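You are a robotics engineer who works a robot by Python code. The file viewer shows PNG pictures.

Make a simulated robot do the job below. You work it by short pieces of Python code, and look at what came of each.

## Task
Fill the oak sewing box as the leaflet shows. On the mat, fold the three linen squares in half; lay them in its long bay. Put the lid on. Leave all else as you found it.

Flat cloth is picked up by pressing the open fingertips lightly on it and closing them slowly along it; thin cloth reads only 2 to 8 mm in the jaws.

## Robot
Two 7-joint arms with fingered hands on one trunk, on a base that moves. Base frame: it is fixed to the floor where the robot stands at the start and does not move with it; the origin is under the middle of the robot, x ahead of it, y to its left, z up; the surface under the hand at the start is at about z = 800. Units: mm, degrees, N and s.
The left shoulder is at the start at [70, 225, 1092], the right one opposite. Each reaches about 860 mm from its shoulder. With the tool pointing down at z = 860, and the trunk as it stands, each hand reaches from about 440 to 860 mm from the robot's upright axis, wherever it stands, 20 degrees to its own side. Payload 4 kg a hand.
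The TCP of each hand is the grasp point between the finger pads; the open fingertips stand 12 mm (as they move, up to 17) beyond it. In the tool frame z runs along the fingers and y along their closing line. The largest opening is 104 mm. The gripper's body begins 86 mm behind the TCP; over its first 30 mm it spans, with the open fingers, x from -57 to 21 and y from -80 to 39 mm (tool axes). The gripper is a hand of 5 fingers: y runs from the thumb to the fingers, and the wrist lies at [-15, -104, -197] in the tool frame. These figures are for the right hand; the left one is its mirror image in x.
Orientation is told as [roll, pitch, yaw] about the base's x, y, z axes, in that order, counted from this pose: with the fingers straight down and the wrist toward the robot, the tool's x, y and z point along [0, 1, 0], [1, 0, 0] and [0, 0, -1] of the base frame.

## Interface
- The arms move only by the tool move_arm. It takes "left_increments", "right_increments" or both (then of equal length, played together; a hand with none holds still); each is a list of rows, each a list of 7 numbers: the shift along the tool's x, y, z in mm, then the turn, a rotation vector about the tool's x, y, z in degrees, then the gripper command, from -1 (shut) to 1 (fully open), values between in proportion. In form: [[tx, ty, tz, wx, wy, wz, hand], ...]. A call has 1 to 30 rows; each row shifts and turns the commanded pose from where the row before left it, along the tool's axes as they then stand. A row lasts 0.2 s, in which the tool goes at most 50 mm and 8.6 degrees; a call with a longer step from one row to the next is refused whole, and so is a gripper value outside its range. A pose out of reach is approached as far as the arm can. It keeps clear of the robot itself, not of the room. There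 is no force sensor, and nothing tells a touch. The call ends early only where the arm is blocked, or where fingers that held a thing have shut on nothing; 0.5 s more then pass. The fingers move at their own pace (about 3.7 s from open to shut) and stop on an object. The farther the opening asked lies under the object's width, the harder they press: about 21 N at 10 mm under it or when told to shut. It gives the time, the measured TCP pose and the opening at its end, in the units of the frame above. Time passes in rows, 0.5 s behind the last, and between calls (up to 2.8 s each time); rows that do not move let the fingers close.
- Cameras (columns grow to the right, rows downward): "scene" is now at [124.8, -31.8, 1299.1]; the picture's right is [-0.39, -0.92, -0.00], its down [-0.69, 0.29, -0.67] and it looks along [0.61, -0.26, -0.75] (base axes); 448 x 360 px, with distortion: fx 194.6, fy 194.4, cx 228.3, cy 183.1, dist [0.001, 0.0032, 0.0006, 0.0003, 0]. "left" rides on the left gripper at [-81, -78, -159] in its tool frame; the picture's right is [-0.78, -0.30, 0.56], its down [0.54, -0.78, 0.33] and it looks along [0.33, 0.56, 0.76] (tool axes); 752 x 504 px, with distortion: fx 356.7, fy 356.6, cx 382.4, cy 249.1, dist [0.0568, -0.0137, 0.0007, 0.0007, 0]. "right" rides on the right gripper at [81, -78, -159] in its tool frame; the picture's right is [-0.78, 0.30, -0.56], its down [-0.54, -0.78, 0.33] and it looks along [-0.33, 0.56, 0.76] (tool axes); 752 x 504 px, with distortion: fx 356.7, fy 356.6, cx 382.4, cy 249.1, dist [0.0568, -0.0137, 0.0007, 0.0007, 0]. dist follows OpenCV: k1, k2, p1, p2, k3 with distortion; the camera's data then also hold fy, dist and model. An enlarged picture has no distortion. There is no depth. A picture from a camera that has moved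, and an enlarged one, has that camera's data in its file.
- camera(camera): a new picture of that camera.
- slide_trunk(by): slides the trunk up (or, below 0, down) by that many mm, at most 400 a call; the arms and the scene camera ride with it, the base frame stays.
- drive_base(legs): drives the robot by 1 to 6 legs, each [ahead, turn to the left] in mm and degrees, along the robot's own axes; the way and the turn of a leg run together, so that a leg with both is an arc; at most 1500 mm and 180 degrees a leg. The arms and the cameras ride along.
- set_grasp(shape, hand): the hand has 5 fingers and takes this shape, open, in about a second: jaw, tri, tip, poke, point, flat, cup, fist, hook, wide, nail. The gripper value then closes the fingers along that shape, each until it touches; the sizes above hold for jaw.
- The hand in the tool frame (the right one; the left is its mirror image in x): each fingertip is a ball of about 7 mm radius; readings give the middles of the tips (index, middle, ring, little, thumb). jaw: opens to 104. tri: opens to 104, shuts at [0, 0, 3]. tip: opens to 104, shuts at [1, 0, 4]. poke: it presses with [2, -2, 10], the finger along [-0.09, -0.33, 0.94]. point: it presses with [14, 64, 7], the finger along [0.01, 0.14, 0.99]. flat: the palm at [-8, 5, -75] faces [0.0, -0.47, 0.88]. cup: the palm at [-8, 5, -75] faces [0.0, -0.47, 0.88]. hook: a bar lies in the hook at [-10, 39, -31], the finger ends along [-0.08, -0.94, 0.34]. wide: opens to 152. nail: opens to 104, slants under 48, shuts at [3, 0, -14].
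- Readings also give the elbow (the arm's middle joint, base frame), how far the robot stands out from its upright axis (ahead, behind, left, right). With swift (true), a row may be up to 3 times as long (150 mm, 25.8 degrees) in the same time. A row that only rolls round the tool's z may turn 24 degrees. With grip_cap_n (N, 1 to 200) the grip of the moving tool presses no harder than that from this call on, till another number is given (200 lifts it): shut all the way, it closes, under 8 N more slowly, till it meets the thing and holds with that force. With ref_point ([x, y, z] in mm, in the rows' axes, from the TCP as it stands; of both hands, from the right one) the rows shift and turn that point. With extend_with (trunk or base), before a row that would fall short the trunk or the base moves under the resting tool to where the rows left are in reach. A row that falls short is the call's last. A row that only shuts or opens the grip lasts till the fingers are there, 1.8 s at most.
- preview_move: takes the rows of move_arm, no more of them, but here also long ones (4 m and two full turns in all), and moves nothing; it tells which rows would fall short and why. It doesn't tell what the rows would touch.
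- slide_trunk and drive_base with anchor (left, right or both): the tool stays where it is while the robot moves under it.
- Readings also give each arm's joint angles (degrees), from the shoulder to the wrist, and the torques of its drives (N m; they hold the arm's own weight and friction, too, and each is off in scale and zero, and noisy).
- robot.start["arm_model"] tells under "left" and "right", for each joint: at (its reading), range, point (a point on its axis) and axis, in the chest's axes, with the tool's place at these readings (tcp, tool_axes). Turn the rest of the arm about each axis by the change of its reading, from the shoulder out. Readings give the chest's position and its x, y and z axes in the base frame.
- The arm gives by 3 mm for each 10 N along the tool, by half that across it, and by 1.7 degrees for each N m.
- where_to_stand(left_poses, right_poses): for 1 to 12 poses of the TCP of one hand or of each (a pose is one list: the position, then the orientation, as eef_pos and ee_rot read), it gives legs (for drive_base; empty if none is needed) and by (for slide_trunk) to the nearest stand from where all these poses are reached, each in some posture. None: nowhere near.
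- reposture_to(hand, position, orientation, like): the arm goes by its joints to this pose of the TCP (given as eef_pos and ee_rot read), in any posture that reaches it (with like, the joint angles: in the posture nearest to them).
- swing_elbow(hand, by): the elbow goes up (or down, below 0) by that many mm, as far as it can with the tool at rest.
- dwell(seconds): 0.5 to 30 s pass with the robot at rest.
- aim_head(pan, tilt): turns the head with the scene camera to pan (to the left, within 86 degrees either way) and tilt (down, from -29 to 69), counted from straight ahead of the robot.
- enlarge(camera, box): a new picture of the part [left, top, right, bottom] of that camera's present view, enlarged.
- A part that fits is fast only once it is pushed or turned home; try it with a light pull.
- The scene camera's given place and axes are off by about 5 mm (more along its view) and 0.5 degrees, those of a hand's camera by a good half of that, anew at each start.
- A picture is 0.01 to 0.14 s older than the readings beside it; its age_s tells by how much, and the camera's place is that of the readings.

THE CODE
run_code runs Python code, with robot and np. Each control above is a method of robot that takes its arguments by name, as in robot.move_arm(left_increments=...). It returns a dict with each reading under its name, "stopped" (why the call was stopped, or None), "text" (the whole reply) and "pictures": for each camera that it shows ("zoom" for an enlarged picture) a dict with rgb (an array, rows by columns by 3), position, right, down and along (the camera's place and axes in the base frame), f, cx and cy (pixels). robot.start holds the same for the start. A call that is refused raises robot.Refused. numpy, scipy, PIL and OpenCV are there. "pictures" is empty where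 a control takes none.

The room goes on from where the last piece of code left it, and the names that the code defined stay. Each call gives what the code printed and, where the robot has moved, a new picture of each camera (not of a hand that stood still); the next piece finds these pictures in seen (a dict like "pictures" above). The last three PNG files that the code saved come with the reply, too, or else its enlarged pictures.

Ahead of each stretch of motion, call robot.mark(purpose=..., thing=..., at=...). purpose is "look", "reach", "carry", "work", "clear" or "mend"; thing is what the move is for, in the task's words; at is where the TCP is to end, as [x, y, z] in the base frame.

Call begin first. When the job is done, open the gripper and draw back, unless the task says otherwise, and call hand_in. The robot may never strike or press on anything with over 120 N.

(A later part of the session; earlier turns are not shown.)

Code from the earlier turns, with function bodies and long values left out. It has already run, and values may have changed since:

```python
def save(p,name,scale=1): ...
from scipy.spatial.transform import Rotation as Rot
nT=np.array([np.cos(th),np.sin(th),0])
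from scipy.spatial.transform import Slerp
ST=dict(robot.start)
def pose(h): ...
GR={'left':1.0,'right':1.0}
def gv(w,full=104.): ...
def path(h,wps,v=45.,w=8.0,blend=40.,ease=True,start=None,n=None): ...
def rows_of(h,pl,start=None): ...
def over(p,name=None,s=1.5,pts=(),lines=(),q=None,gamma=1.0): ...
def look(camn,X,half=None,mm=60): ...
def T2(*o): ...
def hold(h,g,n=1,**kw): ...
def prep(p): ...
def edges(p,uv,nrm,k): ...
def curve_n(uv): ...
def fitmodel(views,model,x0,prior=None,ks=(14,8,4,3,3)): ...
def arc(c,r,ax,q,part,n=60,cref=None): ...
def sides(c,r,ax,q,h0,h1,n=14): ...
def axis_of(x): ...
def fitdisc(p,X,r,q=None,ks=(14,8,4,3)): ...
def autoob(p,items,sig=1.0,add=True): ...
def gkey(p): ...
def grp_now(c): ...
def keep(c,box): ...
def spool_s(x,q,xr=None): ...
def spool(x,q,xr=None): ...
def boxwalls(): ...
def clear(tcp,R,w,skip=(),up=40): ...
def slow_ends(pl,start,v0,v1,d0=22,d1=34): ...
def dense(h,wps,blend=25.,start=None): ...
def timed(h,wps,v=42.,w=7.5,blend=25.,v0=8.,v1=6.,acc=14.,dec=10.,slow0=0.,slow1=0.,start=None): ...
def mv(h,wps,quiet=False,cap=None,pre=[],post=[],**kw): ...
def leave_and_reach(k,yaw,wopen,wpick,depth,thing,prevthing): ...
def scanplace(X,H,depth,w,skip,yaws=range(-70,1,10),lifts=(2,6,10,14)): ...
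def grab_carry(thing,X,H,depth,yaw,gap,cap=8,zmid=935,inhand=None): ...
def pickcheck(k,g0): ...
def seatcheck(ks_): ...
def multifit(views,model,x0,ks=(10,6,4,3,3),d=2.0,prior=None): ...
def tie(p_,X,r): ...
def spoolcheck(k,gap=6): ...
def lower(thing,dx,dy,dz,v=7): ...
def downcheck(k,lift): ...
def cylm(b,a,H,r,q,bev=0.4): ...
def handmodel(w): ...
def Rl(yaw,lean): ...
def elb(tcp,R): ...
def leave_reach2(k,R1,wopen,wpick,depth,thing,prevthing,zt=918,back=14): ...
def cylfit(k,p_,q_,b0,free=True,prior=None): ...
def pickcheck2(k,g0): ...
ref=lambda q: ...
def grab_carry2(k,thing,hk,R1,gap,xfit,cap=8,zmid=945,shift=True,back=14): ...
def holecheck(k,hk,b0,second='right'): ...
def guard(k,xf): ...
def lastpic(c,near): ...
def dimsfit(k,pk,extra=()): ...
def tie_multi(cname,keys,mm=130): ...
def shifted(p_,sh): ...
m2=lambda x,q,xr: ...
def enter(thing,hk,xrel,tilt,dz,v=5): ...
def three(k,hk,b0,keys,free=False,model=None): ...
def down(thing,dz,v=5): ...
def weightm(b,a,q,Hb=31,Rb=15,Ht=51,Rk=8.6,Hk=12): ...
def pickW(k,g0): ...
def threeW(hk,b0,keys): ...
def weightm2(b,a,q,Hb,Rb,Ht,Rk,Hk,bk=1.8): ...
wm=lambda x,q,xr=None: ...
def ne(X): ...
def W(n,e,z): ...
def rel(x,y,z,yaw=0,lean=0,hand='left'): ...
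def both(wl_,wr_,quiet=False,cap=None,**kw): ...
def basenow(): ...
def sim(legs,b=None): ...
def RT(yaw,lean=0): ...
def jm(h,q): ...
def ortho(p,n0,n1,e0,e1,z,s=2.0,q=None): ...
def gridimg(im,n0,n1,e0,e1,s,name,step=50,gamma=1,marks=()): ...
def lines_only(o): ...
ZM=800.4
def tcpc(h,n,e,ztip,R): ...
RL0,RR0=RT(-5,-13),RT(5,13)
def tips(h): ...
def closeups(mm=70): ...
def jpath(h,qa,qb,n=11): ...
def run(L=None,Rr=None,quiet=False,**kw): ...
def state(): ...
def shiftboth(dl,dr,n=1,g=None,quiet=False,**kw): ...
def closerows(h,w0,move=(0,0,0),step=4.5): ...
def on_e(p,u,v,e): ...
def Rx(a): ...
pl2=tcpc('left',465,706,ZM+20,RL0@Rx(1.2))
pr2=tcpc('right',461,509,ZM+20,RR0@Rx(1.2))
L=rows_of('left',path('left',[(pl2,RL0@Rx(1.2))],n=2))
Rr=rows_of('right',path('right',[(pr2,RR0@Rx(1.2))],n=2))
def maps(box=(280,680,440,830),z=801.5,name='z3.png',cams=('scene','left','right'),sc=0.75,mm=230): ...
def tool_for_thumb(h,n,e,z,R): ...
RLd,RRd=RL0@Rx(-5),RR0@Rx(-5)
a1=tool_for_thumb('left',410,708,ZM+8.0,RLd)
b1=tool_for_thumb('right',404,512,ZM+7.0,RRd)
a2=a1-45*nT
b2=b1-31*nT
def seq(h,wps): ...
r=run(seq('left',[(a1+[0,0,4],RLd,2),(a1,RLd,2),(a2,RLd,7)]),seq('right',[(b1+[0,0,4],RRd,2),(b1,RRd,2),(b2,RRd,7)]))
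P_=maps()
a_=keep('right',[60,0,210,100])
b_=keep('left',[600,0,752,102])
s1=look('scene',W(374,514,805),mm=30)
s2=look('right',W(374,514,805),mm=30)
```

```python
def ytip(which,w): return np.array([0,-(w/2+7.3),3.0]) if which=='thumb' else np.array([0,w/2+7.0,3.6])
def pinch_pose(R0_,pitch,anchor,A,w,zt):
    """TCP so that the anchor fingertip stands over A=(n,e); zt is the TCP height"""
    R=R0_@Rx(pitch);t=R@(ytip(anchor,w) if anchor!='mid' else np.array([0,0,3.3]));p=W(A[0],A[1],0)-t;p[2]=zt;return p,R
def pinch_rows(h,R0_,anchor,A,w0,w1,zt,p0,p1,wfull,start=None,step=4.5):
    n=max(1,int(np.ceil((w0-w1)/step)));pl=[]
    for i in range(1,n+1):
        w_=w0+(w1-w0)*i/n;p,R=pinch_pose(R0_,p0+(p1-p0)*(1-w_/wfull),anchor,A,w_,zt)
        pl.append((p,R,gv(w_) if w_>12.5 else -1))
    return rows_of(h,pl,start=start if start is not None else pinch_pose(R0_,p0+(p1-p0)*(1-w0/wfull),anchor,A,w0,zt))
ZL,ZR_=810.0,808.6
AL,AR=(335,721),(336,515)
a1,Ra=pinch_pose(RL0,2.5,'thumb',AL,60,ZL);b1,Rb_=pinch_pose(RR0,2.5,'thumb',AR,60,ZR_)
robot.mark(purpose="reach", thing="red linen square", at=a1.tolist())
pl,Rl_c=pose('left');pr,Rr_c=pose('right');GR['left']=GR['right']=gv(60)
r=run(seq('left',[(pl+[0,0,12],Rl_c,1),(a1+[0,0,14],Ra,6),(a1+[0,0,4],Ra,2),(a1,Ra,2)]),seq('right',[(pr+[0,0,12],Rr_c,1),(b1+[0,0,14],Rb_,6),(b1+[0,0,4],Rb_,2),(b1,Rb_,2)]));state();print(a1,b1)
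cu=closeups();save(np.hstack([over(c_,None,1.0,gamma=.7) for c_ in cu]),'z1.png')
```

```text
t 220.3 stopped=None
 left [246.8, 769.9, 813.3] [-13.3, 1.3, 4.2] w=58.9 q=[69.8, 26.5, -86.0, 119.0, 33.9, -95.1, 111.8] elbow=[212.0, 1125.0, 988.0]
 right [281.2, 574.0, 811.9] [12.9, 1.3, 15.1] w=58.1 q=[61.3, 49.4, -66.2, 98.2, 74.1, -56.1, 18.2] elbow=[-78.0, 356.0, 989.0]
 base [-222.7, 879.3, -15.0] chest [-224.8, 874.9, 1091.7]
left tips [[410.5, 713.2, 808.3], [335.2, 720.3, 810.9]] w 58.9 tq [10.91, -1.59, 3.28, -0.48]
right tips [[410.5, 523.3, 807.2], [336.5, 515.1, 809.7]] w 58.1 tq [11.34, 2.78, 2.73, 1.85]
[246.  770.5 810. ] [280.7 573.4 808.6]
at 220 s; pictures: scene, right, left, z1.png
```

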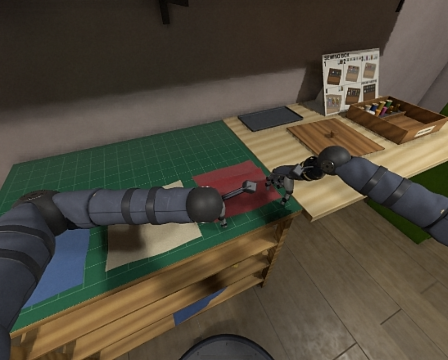

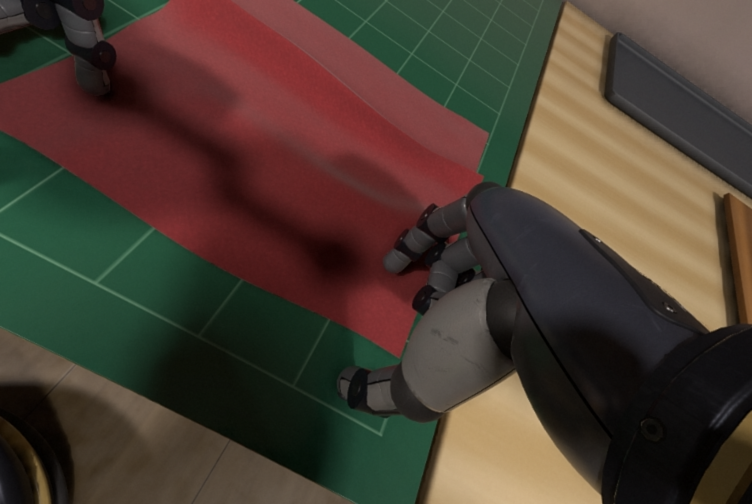

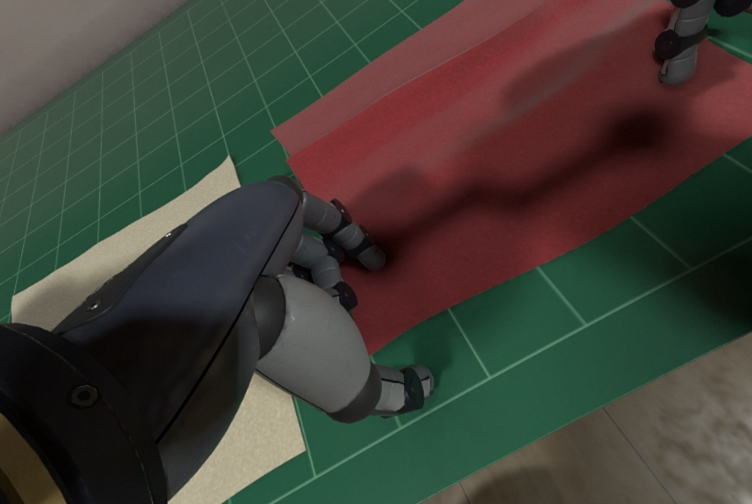

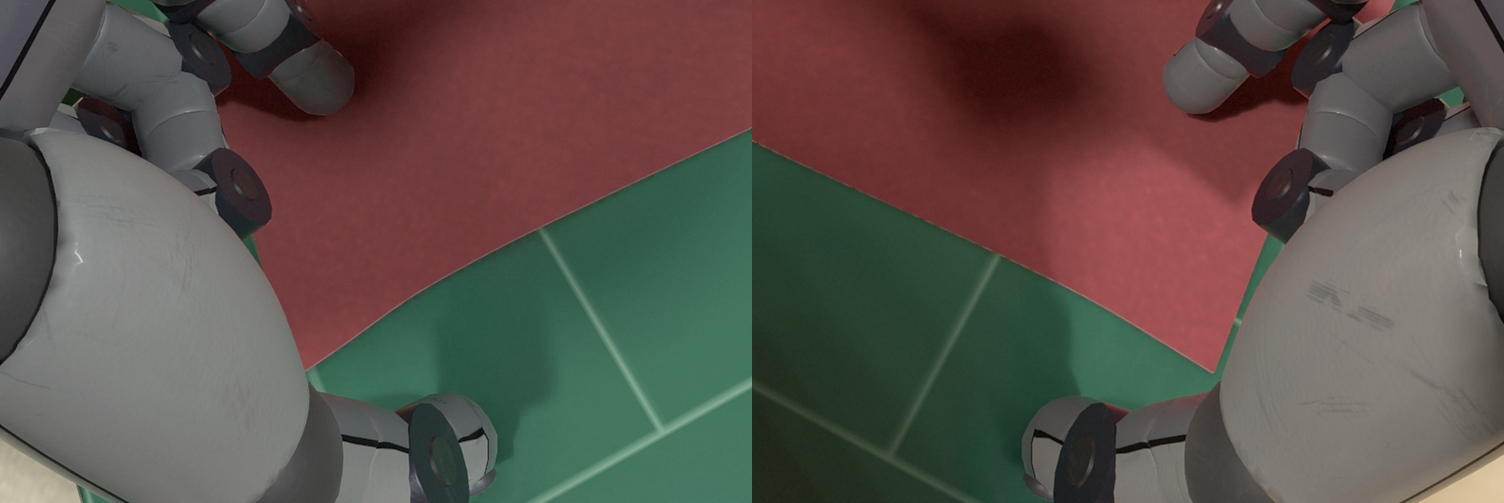

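```python
robot.mark(purpose="work", thing="red linen square", at=pinch_pose(RL0,5,'thumb',AL,0,ZL)[0].tolist())
r=run(pinch_rows('left',RL0,'thumb',AL,60,26,ZL,2.5,5,60),pinch_rows('right',RR0,'thumb',AR,60,26,ZR_,2.5,5,60));state()
print(pinch_pose(RL0,2.5+2.5*34/60,'thumb',AL,26,ZL)[0])
cu=closeups();save(np.hstack([over(c_,None,1.0,gamma=.7) for c_ in cu]),'z1.png')
s_=look('scene',W(430,615,810),mm=190);over(s_,'z2.png',2.5,gamma=.7);
```

```text
t 222.4 stopped=None
 left [229.7, 768.7, 810.3] [-12.9, 3.1, 3.6] w=21.9 q=[69.9, 25.9, -86.7, 120.5, 35.6, -96.0, 113.3] elbow=[213.0, 1121.0, 988.0]
 right [264.2, 569.6, 809.6] [12.9, 3.2, 15.1] w=21.6 q=[62.4, 51.8, -68.4, 100.7, 75.3, -56.5, 19.4] elbow=[-88.0, 349.0, 997.0]
 base [-222.7, 879.3, -15.0] chest [-224.0, 874.6, 1091.6]
left tips [[365.5, 716.9, 809.0], [343.9, 718.9, 810.3]] w 21.9 tq [12.74, -1.06, 4.86, -0.9]
right tips [[367.6, 520.3, 807.0], [343.8, 517.0, 809.5]] w 21.6 tq [13.41, 2.11, 4.06, 1.68]
[229.1 769.2 810. ]
at 223 s; pictures: scene, right, left, z1.png, z2.png
```

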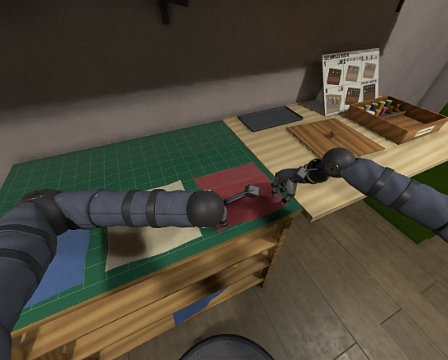

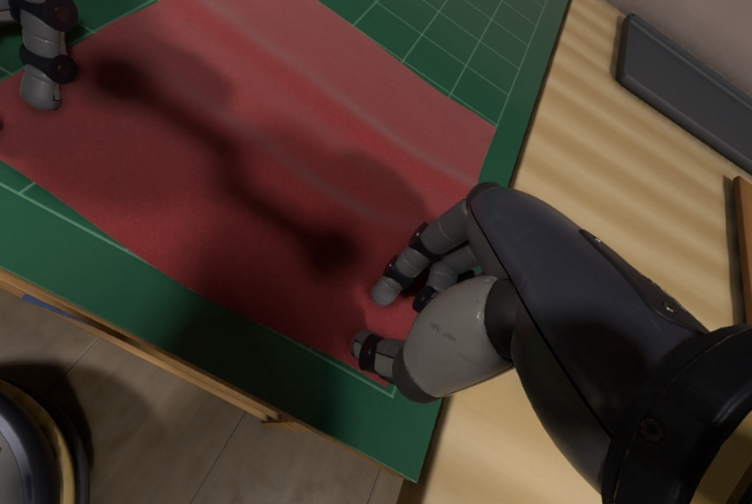

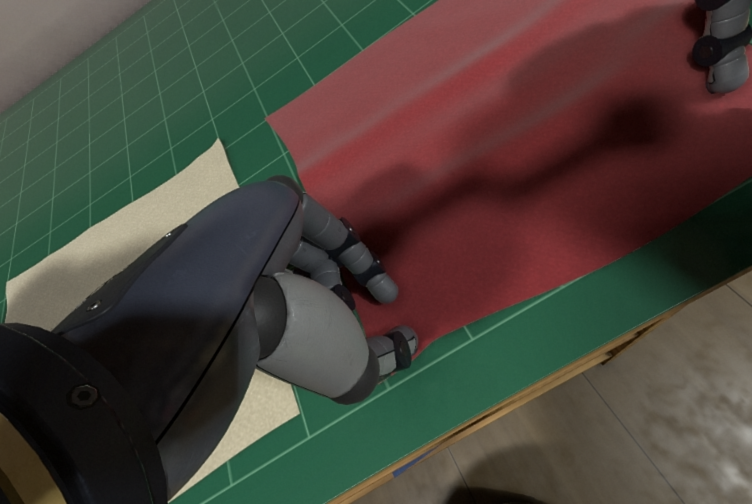

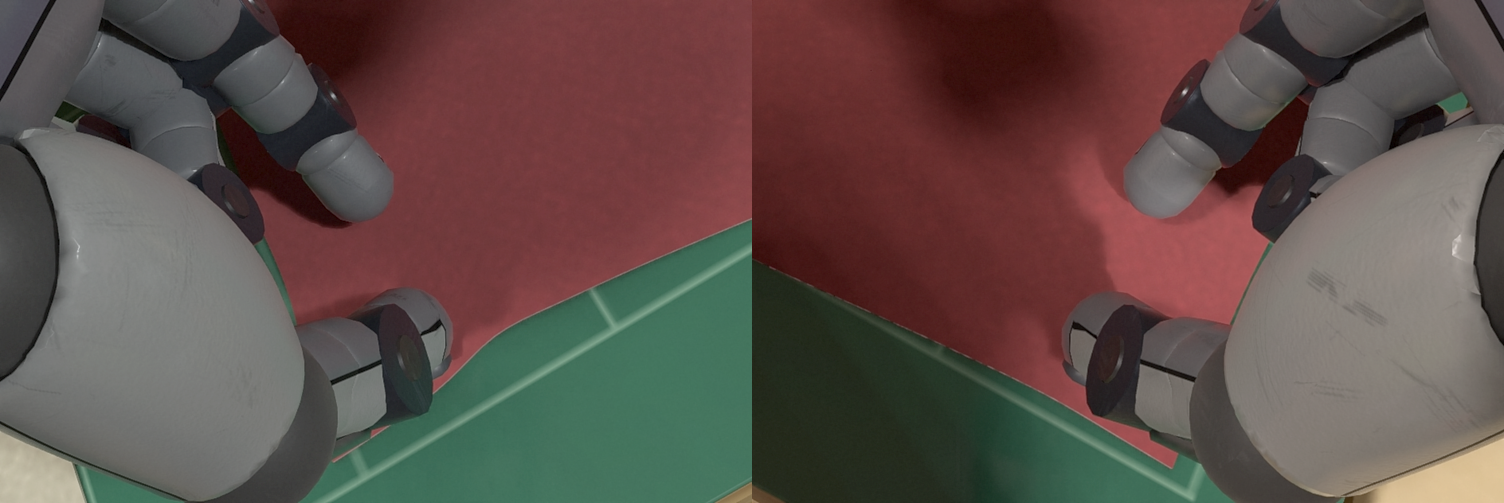

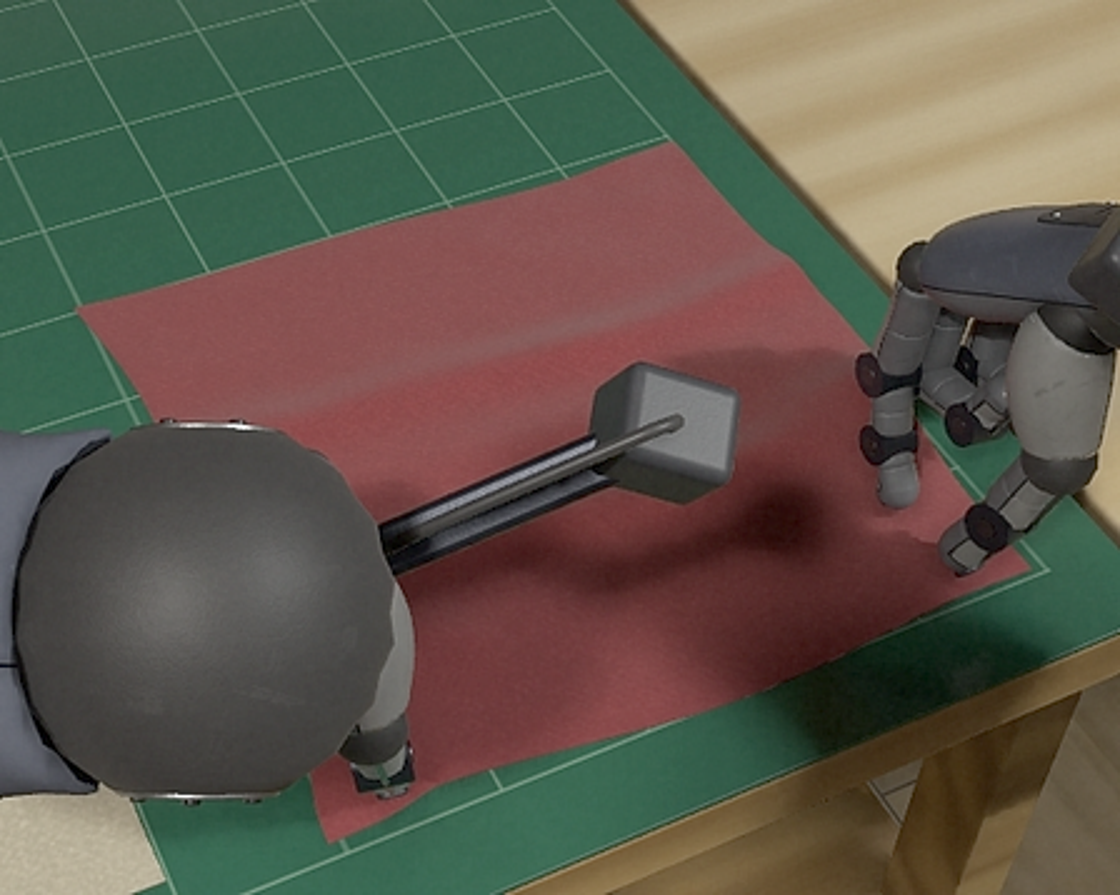

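```python
robot.mark(purpose="reach", thing="red linen square", at=W(452,706,825).tolist())
GR['left']=GR['right']=gv(26)
a1,Ra=pinch_pose(RL0,1.3,'mid',(452,712),72,828);b1,Rb_=pinch_pose(RR0,1.3,'mid',(452,520),72,827)
pl,Rl_c=pose('left');pr,Rr_c=pose('right')
r=run(seq('left',[(pl+[0,0,14],Rl_c,1),(a1,Ra,8,gv(72))]),seq('right',[(pr+[0,0,14],Rr_c,1),(b1,Rb_,8,gv(72))]));state()
P_=maps();over(P_[0],'z2.png',2.5,gamma=.7);
```

```text
t 225.4 stopped=None
 left [325.8, 779.2, 826.1] [-13.2, 1.8, 4.4] w=72.9 q=[73.0, 29.7, -83.1, 108.0, 38.8, -85.6, 101.5] elbow=[215.0, 1142.0, 1007.0]
 right [358.2, 588.2, 824.3] [13.2, 1.4, 15.4] w=73.4 q=[67.5, 36.7, -67.1, 80.1, 77.1, -58.2, 11.6] elbow=[-13.0, 396.0, 993.0]
 base [-222.7, 879.3, -15.0] chest [-223.4, 874.4, 1091.9]
left tips [[494.9, 708.8, 820.8], [408.7, 717.6, 825.4]] w 72.9 tq [15.33, -0.55, 6.74, -0.21]
right tips [[494.5, 525.4, 818.9], [408.0, 515.4, 823.1]] w 73.4 tq [16.84, 1.59, 4.59, 2.06]
at 225 s; pictures: scene, right, left, z3.png, z2.png
```

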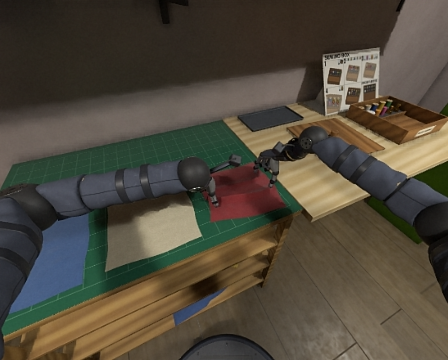

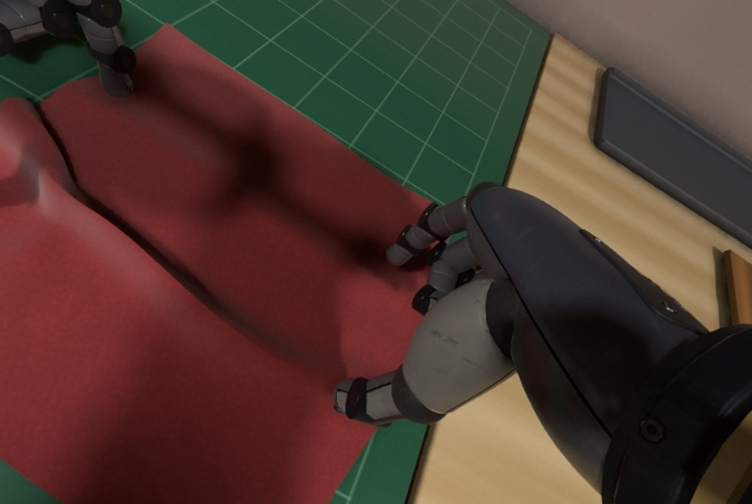

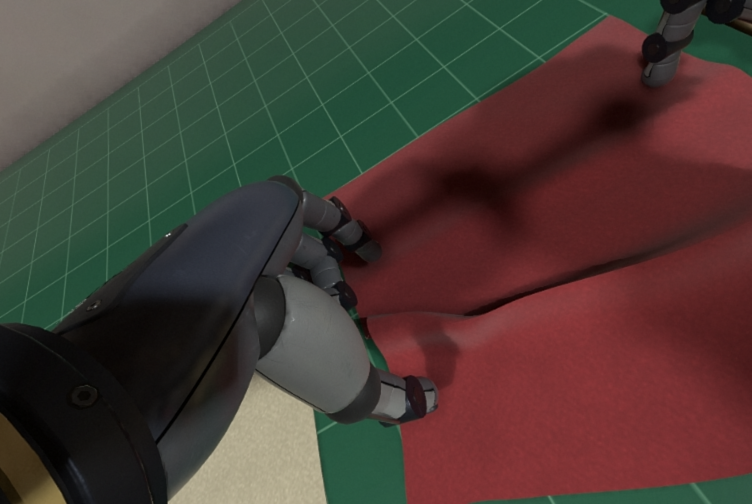

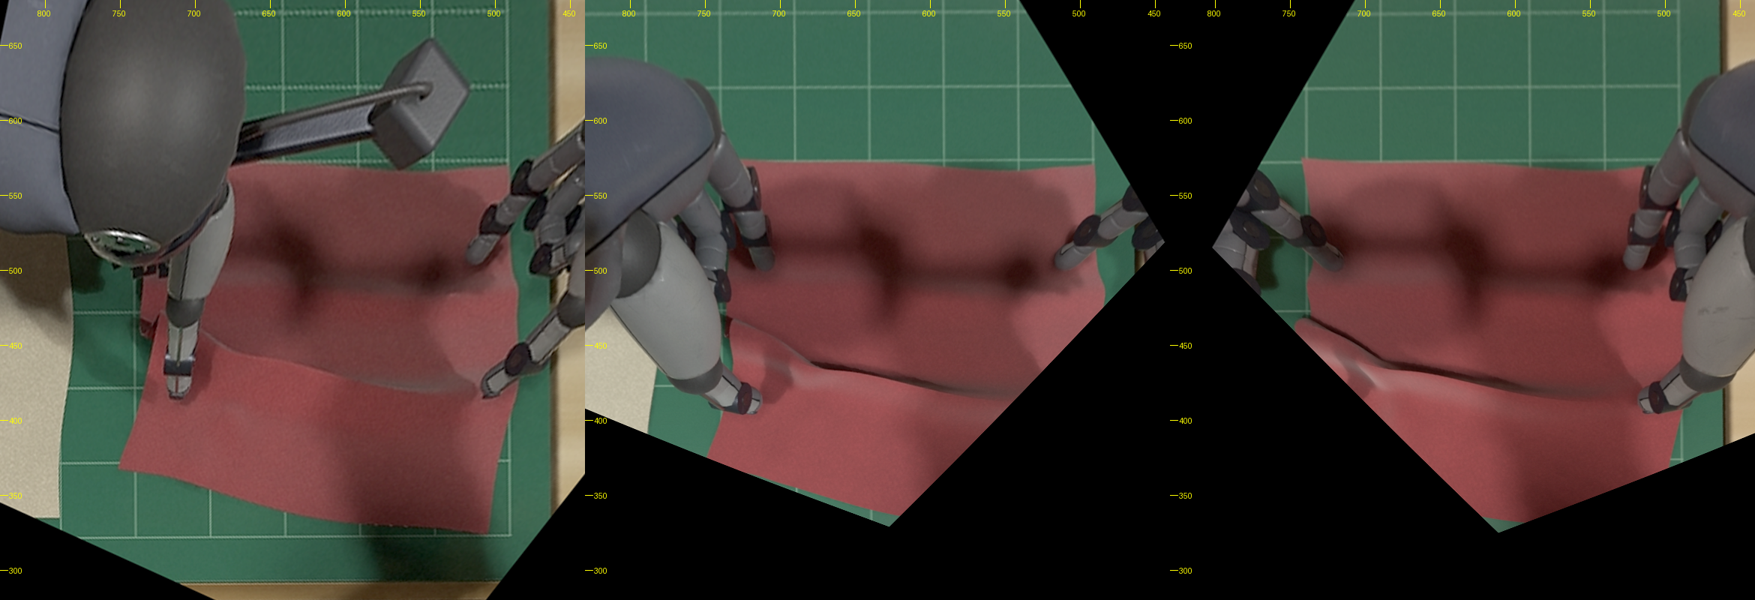

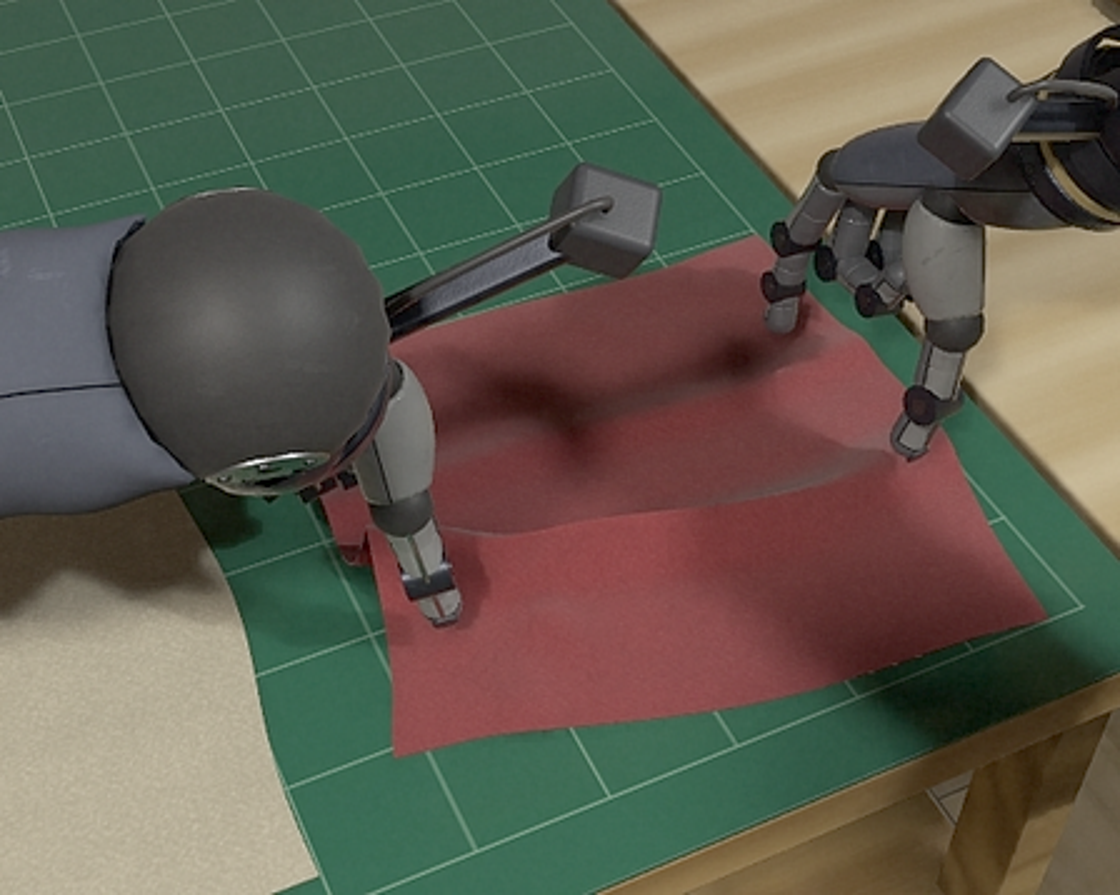

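```python
def ptp(R0_,delta,w,anchor,A,zt):
    return pinch_pose(R0_,np.degrees(np.arcsin(delta/(w+14.3))),anchor,A,w,zt)
robot.mark(purpose="reach", thing="red linen square", at=W(338,722,812).tolist())
pl,Rl_c=pose('left');pr,Rr_c=pose('right')
a0,Ra=ptp(RL0,4.5,40,'index',(400,724),845);a1,_=ptp(RL0,4.5,40,'index',(400,724),812.2);a2,_=ptp(RL0,4.5,40,'index',(366,719),812.2)
b0_,Rb_=ptp(RR0,2.0,40,'index',(366,524),845);b1,_=ptp(RR0,2.0,40,'index',(366,524),817)
r=run(seq('left',[(pl+[0,0,18],Rl_c,2,gv(60)),(a0,Ra,4,gv(40)),(a1+[0,0,5],Ra,3),(a1,Ra,2),(a2,Ra,6)]),seq('right',[(pr+[0,0,18],Rr_c,2,gv(60)),(b0_,Rb_,7,gv(40)),(b1,Rb_,8)]));state();print(a2,b1)
P_=maps();cu=closeups();save(np.hstack([over(c_,None,1.0,gamma=.7) for c_ in cu]),'z1.png')
```

```text
t 229.1 stopped=None
 left [216.2, 769.5, 814.3] [-13.2, 3.9, 4.2] w=41.3 q=[69.9, 25.3, -86.5, 122.5, 36.4, -98.1, 115.5] elbow=[213.0, 1118.0, 987.0]
 right [246.9, 570.8, 818.3] [13.0, 2.1, 15.3] w=40.5 q=[61.1, 55.0, -67.0, 105.6, 74.7, -56.1, 21.0] elbow=[-105.0, 341.0, 1000.0]
 base [-222.6, 879.3, -15.0] chest [-223.5, 874.7, 1091.7]
left tips [[368.7, 718.9, 808.7], [314.9, 724.2, 813.5]] w 41.3 tq [10.38, -2.61, 3.45, 0.6]
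right tips [[365.5, 524.7, 813.2], [311.7, 519.5, 816.8]] w 40.5 tq [13.35, 2.57, 4.68, 1.64]
[213.  769.5 812.2] [246.8 570.4 817. ]
at 229 s; pictures: scene, right, left, z3.png, z1.png
```

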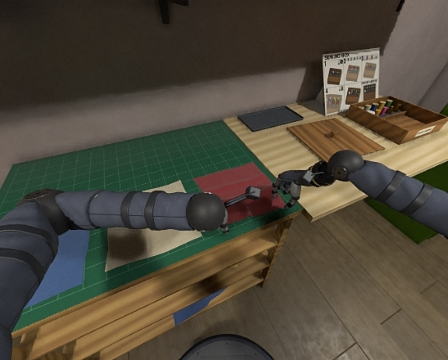

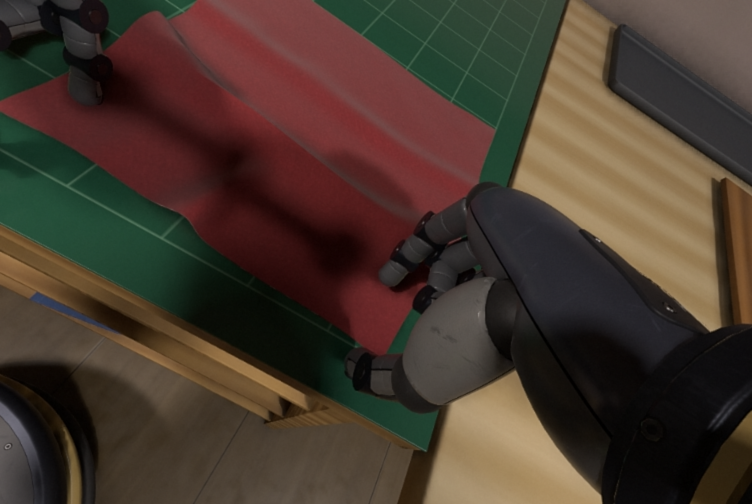

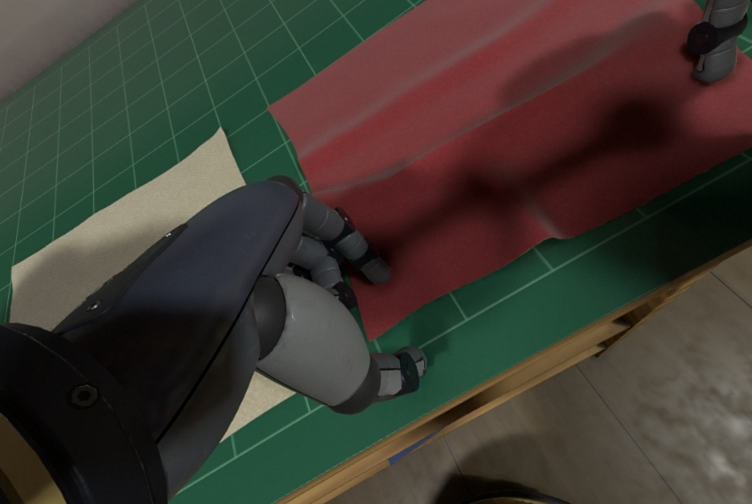

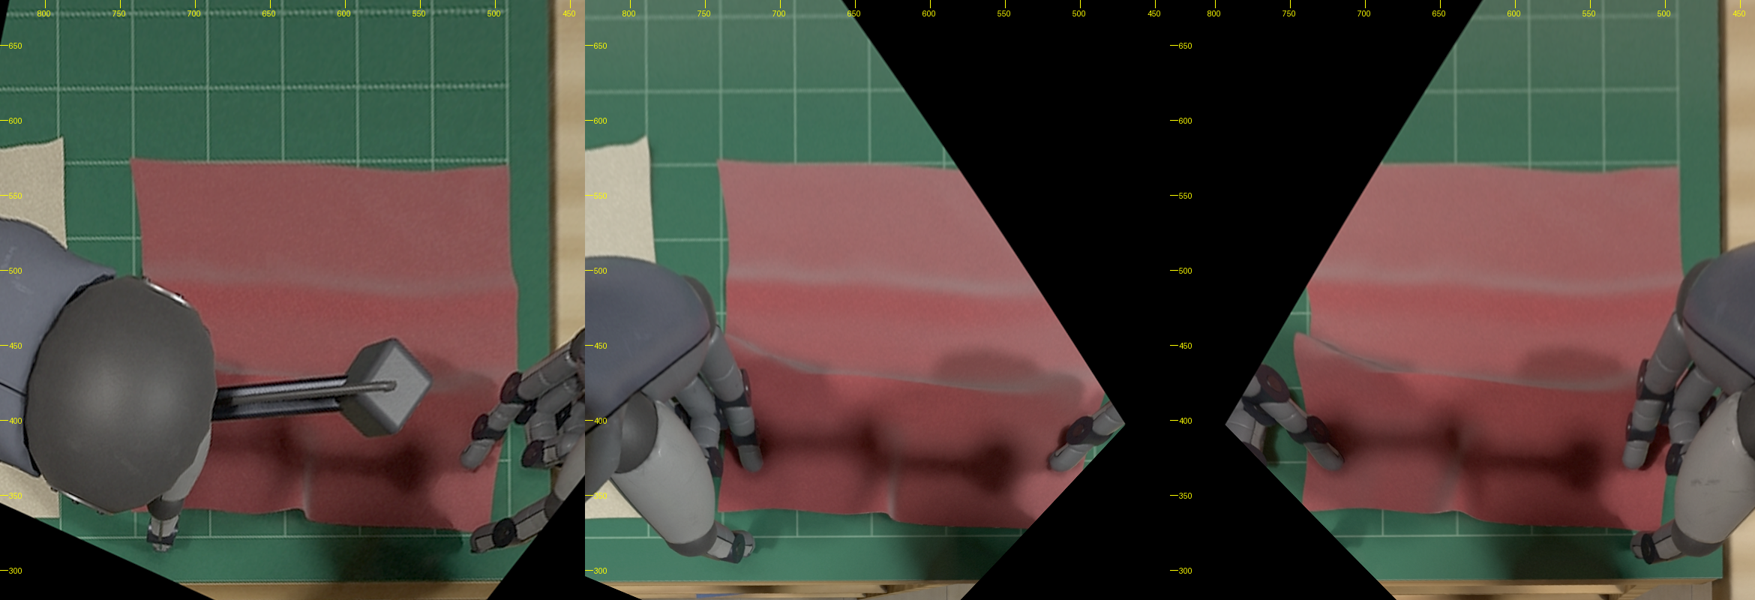

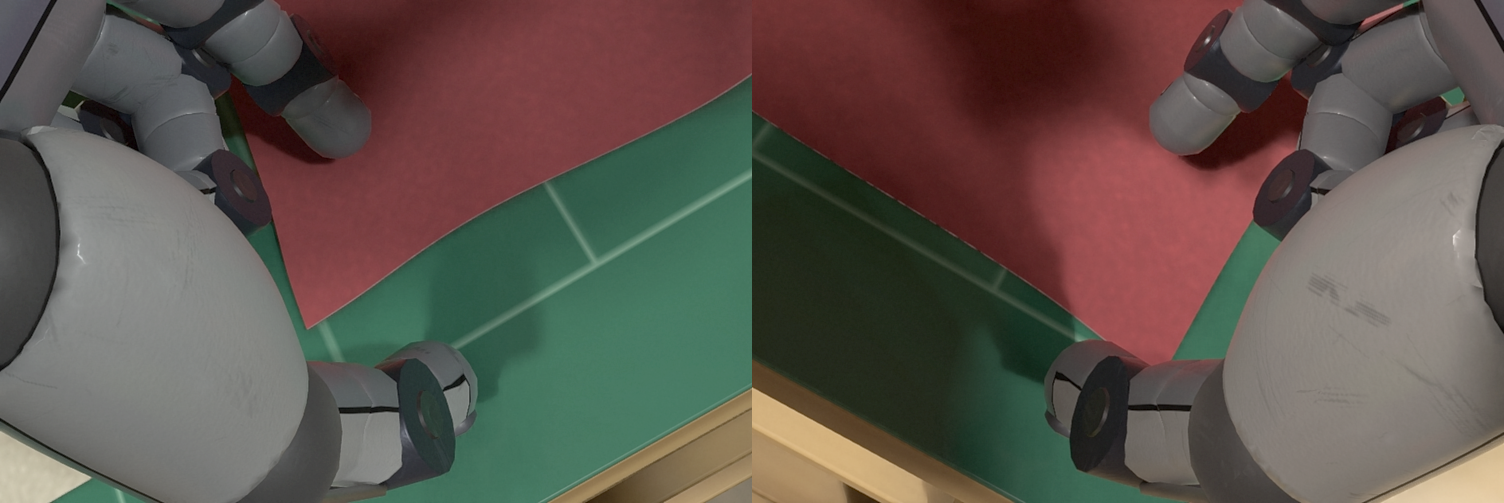

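```python
def scoop_wps(R0_,A,w0,zt,delta=0.0,anchor='index',step=4.0):
    n=int(np.ceil(w0/step));out=[]
    for i in range(1,n+1):
        w_=w0*(1-i/n);p,R=ptp(R0_,delta*min(1,(w_+14.3)/30),w_,anchor,A,zt);out.append((p,R,1,gv(w_) if w_>12.5 else -1))
    return out+[(p,R,1,-1)]
def seqc(h,wps,cmd):
    """like seq, but counted from the commanded pose cmd"""
    pl=[];g=GR[h];s0=cmd
    for p,R,n,*gg in wps:
        g1=gg[0] if gg else g;sl=Slerp([0,1],Rot.from_matrix([s0[1],R]))
        for i in range(1,n+1): pl.append((s0[0]+(np.array(p)-s0[0])*i/n,sl(i/n).as_matrix(),g1 if g1==-1 else g+(g1-g)*i/n))
        g=g1;s0=(np.array(p),R)
    CMD[h]=s0
    return rows_of(h,pl,start=cmd)
CMD={'left':(a2,Ra),'right':(b1,Rb_)}
AL,AR=(368,719),(358,524);ZL,ZR_=808.5,807.3
a3,Ra3=ptp(RL0,0,40,'index',AL,ZL);b3_,Rb3=ptp(RR0,0,40,'index',AR,ZR_)
robot.mark(purpose="work", thing="red linen square", at=ptp(RL0,0,0,'index',AL,ZL)[0].tolist())
L=seqc('left',[(a3,Ra3,4)],CMD['left']);Rr=seqc('right',[(b3_+[0,0,6],Rb3,2),(b3_,Rb3,2)],CMD['right'])
r=run(L,Rr);state();print(a3,b3_)
L=seqc('left',scoop_wps(RL0,AL,40,ZL),CMD['left']);Rr=seqc('right',scoop_wps(RR0,AR,40,ZR_),CMD['right'])
r=run(L,Rr,grip_cap_n=14);state();print(CMD['left'][0],CMD['right'][0])
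cu=closeups(50);save(np.hstack([over(c_,None,1.0,gamma=.7) for c_ in cu]),'z1.png')
s_=look('scene',W(400,615,810),mm=170);over(s_,'z2.png',2.5,gamma=.7);
```

```text
t 230.4 stopped=None
 left [214.5, 769.0, 812.5] [-13.0, -0.1, 4.9] w=38.1 q=[69.7, 23.8, -88.8, 123.3, 31.9, -100.8, 117.6] elbow=[213.0, 1110.0, 985.0]
 right [238.6, 569.1, 811.6] [12.7, 0.1, 14.7] w=40.8 q=[58.8, 57.1, -66.9, 108.0, 72.4, -52.9, 22.2] elbow=[-119.0, 337.0, 998.0]
 base [-222.7, 879.3, -15.0] chest [-224.9, 875.0, 1091.9]
left tips [[364.1, 718.2, 809.1], [314.4, 724.0, 808.9]] w 38.1 tq [10.13, -1.03, 2.74, -1.63]
right tips [[357.3, 524.1, 807.4], [303.3, 519.5, 809.1]] w 40.8 tq [11.36, 2.49, 3.32, 1.29]
[214.6 769.3 808.5] [238.7 569.2 807.3]
t 233.5 stopped=stopped in row 11 (left hand): the held thing left the tool; the commanded pose is now the measured one
 left [234.4, 769.8, 813.5] [-13.0, -0.2, 4.9] w=0.0 q=[70.1, 25.2, -87.8, 121.2, 32.2, -98.2, 115.0] elbow=[213.0, 1117.0, 988.0]
 right [258.8, 574.3, 812.4] [12.7, 0.2, 14.7] w=0.0 q=[60.1, 53.7, -66.8, 104.4, 72.4, -54.0, 21.5] elbow=[-100.0, 345.0, 993.0]
 base [-222.6, 879.3, -15.0] chest [-223.8, 874.5, 1091.5]
left tips [[363.2, 715.6, 809.7], [354.5, 718.5, 810.0]] w 0.0 tq [12.55, -1.36, 4.74, -0.72]
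right tips [[354.4, 525.8, 808.7], [346.9, 522.3, 808.7]] w 0.0 tq [12.73, 2.31, 4.26, 1.53]
[234.6 771.  808.5] [258.  574.3 807.3]
at 234 s; pictures: scene, right, left, z1.png, z2.png
```

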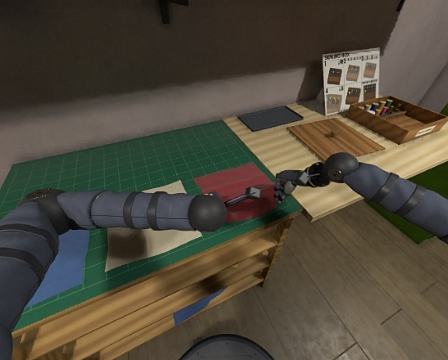

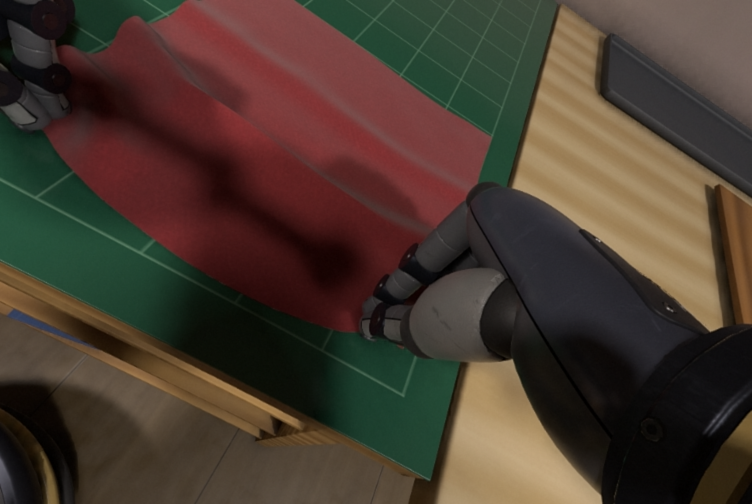

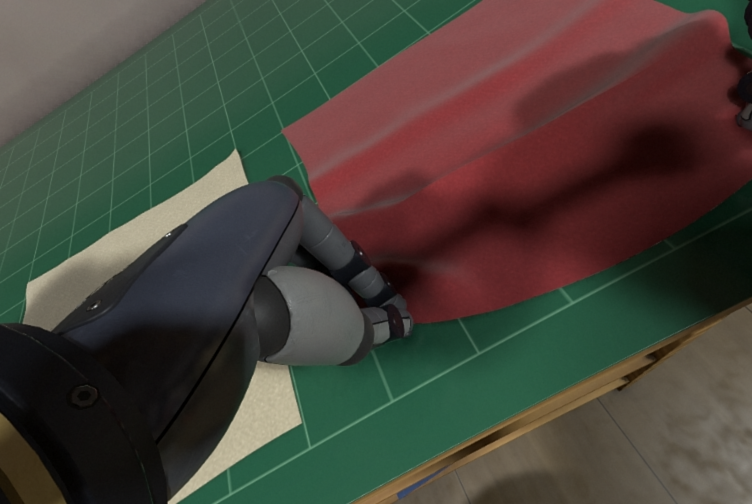

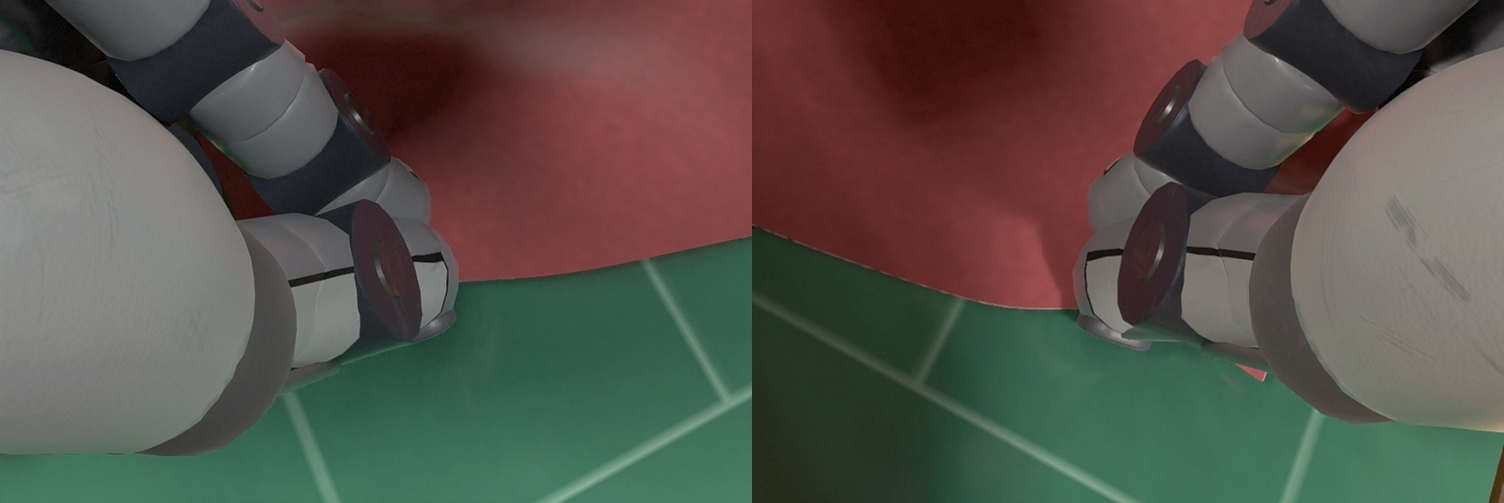

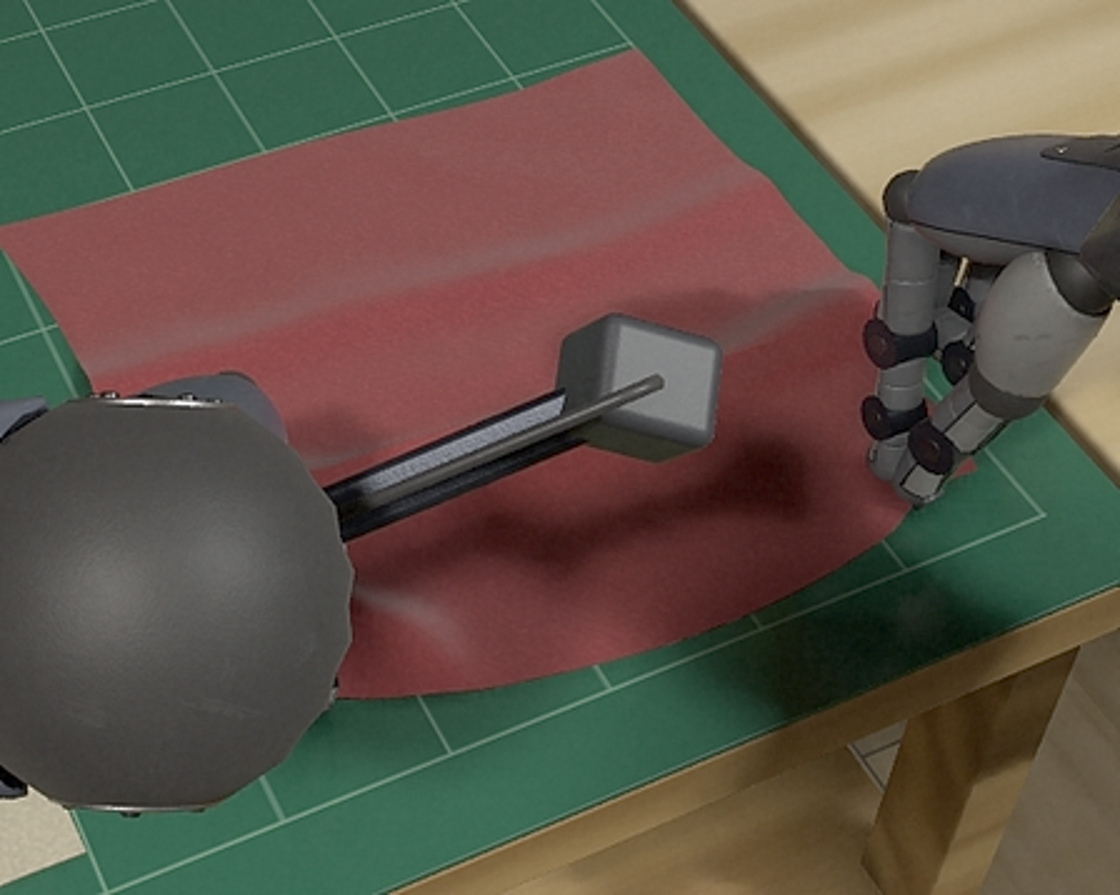

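```python
robot.mark(purpose="mend", thing="red linen square", at=W(455,712,850).tolist())
pl,Rl_c=pose('left');pr,Rr_c=pose('right');GR['left']=GR['right']=gv(20)
a1,Ra=ptp(RL0,1.6,64,'mid',(462,712),850);b1,Rb_=ptp(RR0,1.6,64,'mid',(458,518),850)
L=seqc('left',[(pl+[0,0,5]-6*nT,Rl_c,1),(pl+[0,0,36]-6*nT,Rl_c,3,gv(30)),(a1,Ra,6,gv(64))],(pl,Rl_c));Rr=seqc('right',[(pr+[0,0,5]-6*nT,Rr_c,1),(pr+[0,0,36]-6*nT,Rr_c,3,gv(30)),(b1,Rb_,6,gv(64))],(pr,Rr_c))
r=run(L,Rr);state()
P_=maps(sc=0.8);over(P_[0],'z2.png',2.5,gamma=.7);
```

```text
t 236.2 stopped=None
 left [334.7, 780.7, 849.2] [-13.0, 1.2, 4.3] w=63.7 q=[74.7, 29.8, -81.1, 107.6, 40.8, -86.9, 99.2] elbow=[217.0, 1142.0, 1017.0]
 right [364.5, 586.3, 849.1] [13.0, 1.2, 14.9] w=67.2 q=[69.3, 36.0, -65.5, 79.6, 77.1, -60.9, 12.1] elbow=[-7.0, 398.0, 1002.0]
 base [-222.7, 879.3, -15.0] chest [-223.8, 874.2, 1092.4]
left tips [[500.1, 709.3, 843.4], [421.5, 715.8, 847.1]] w 63.7 tq [15.44, -0.35, 6.7, -0.22]
right tips [[496.7, 520.7, 844.8], [418.4, 512.5, 846.9]] w 67.2 tq [17.05, 1.35, 4.4, 2.48]
at 236 s; pictures: scene, right, left, z3.png, z2.png
```

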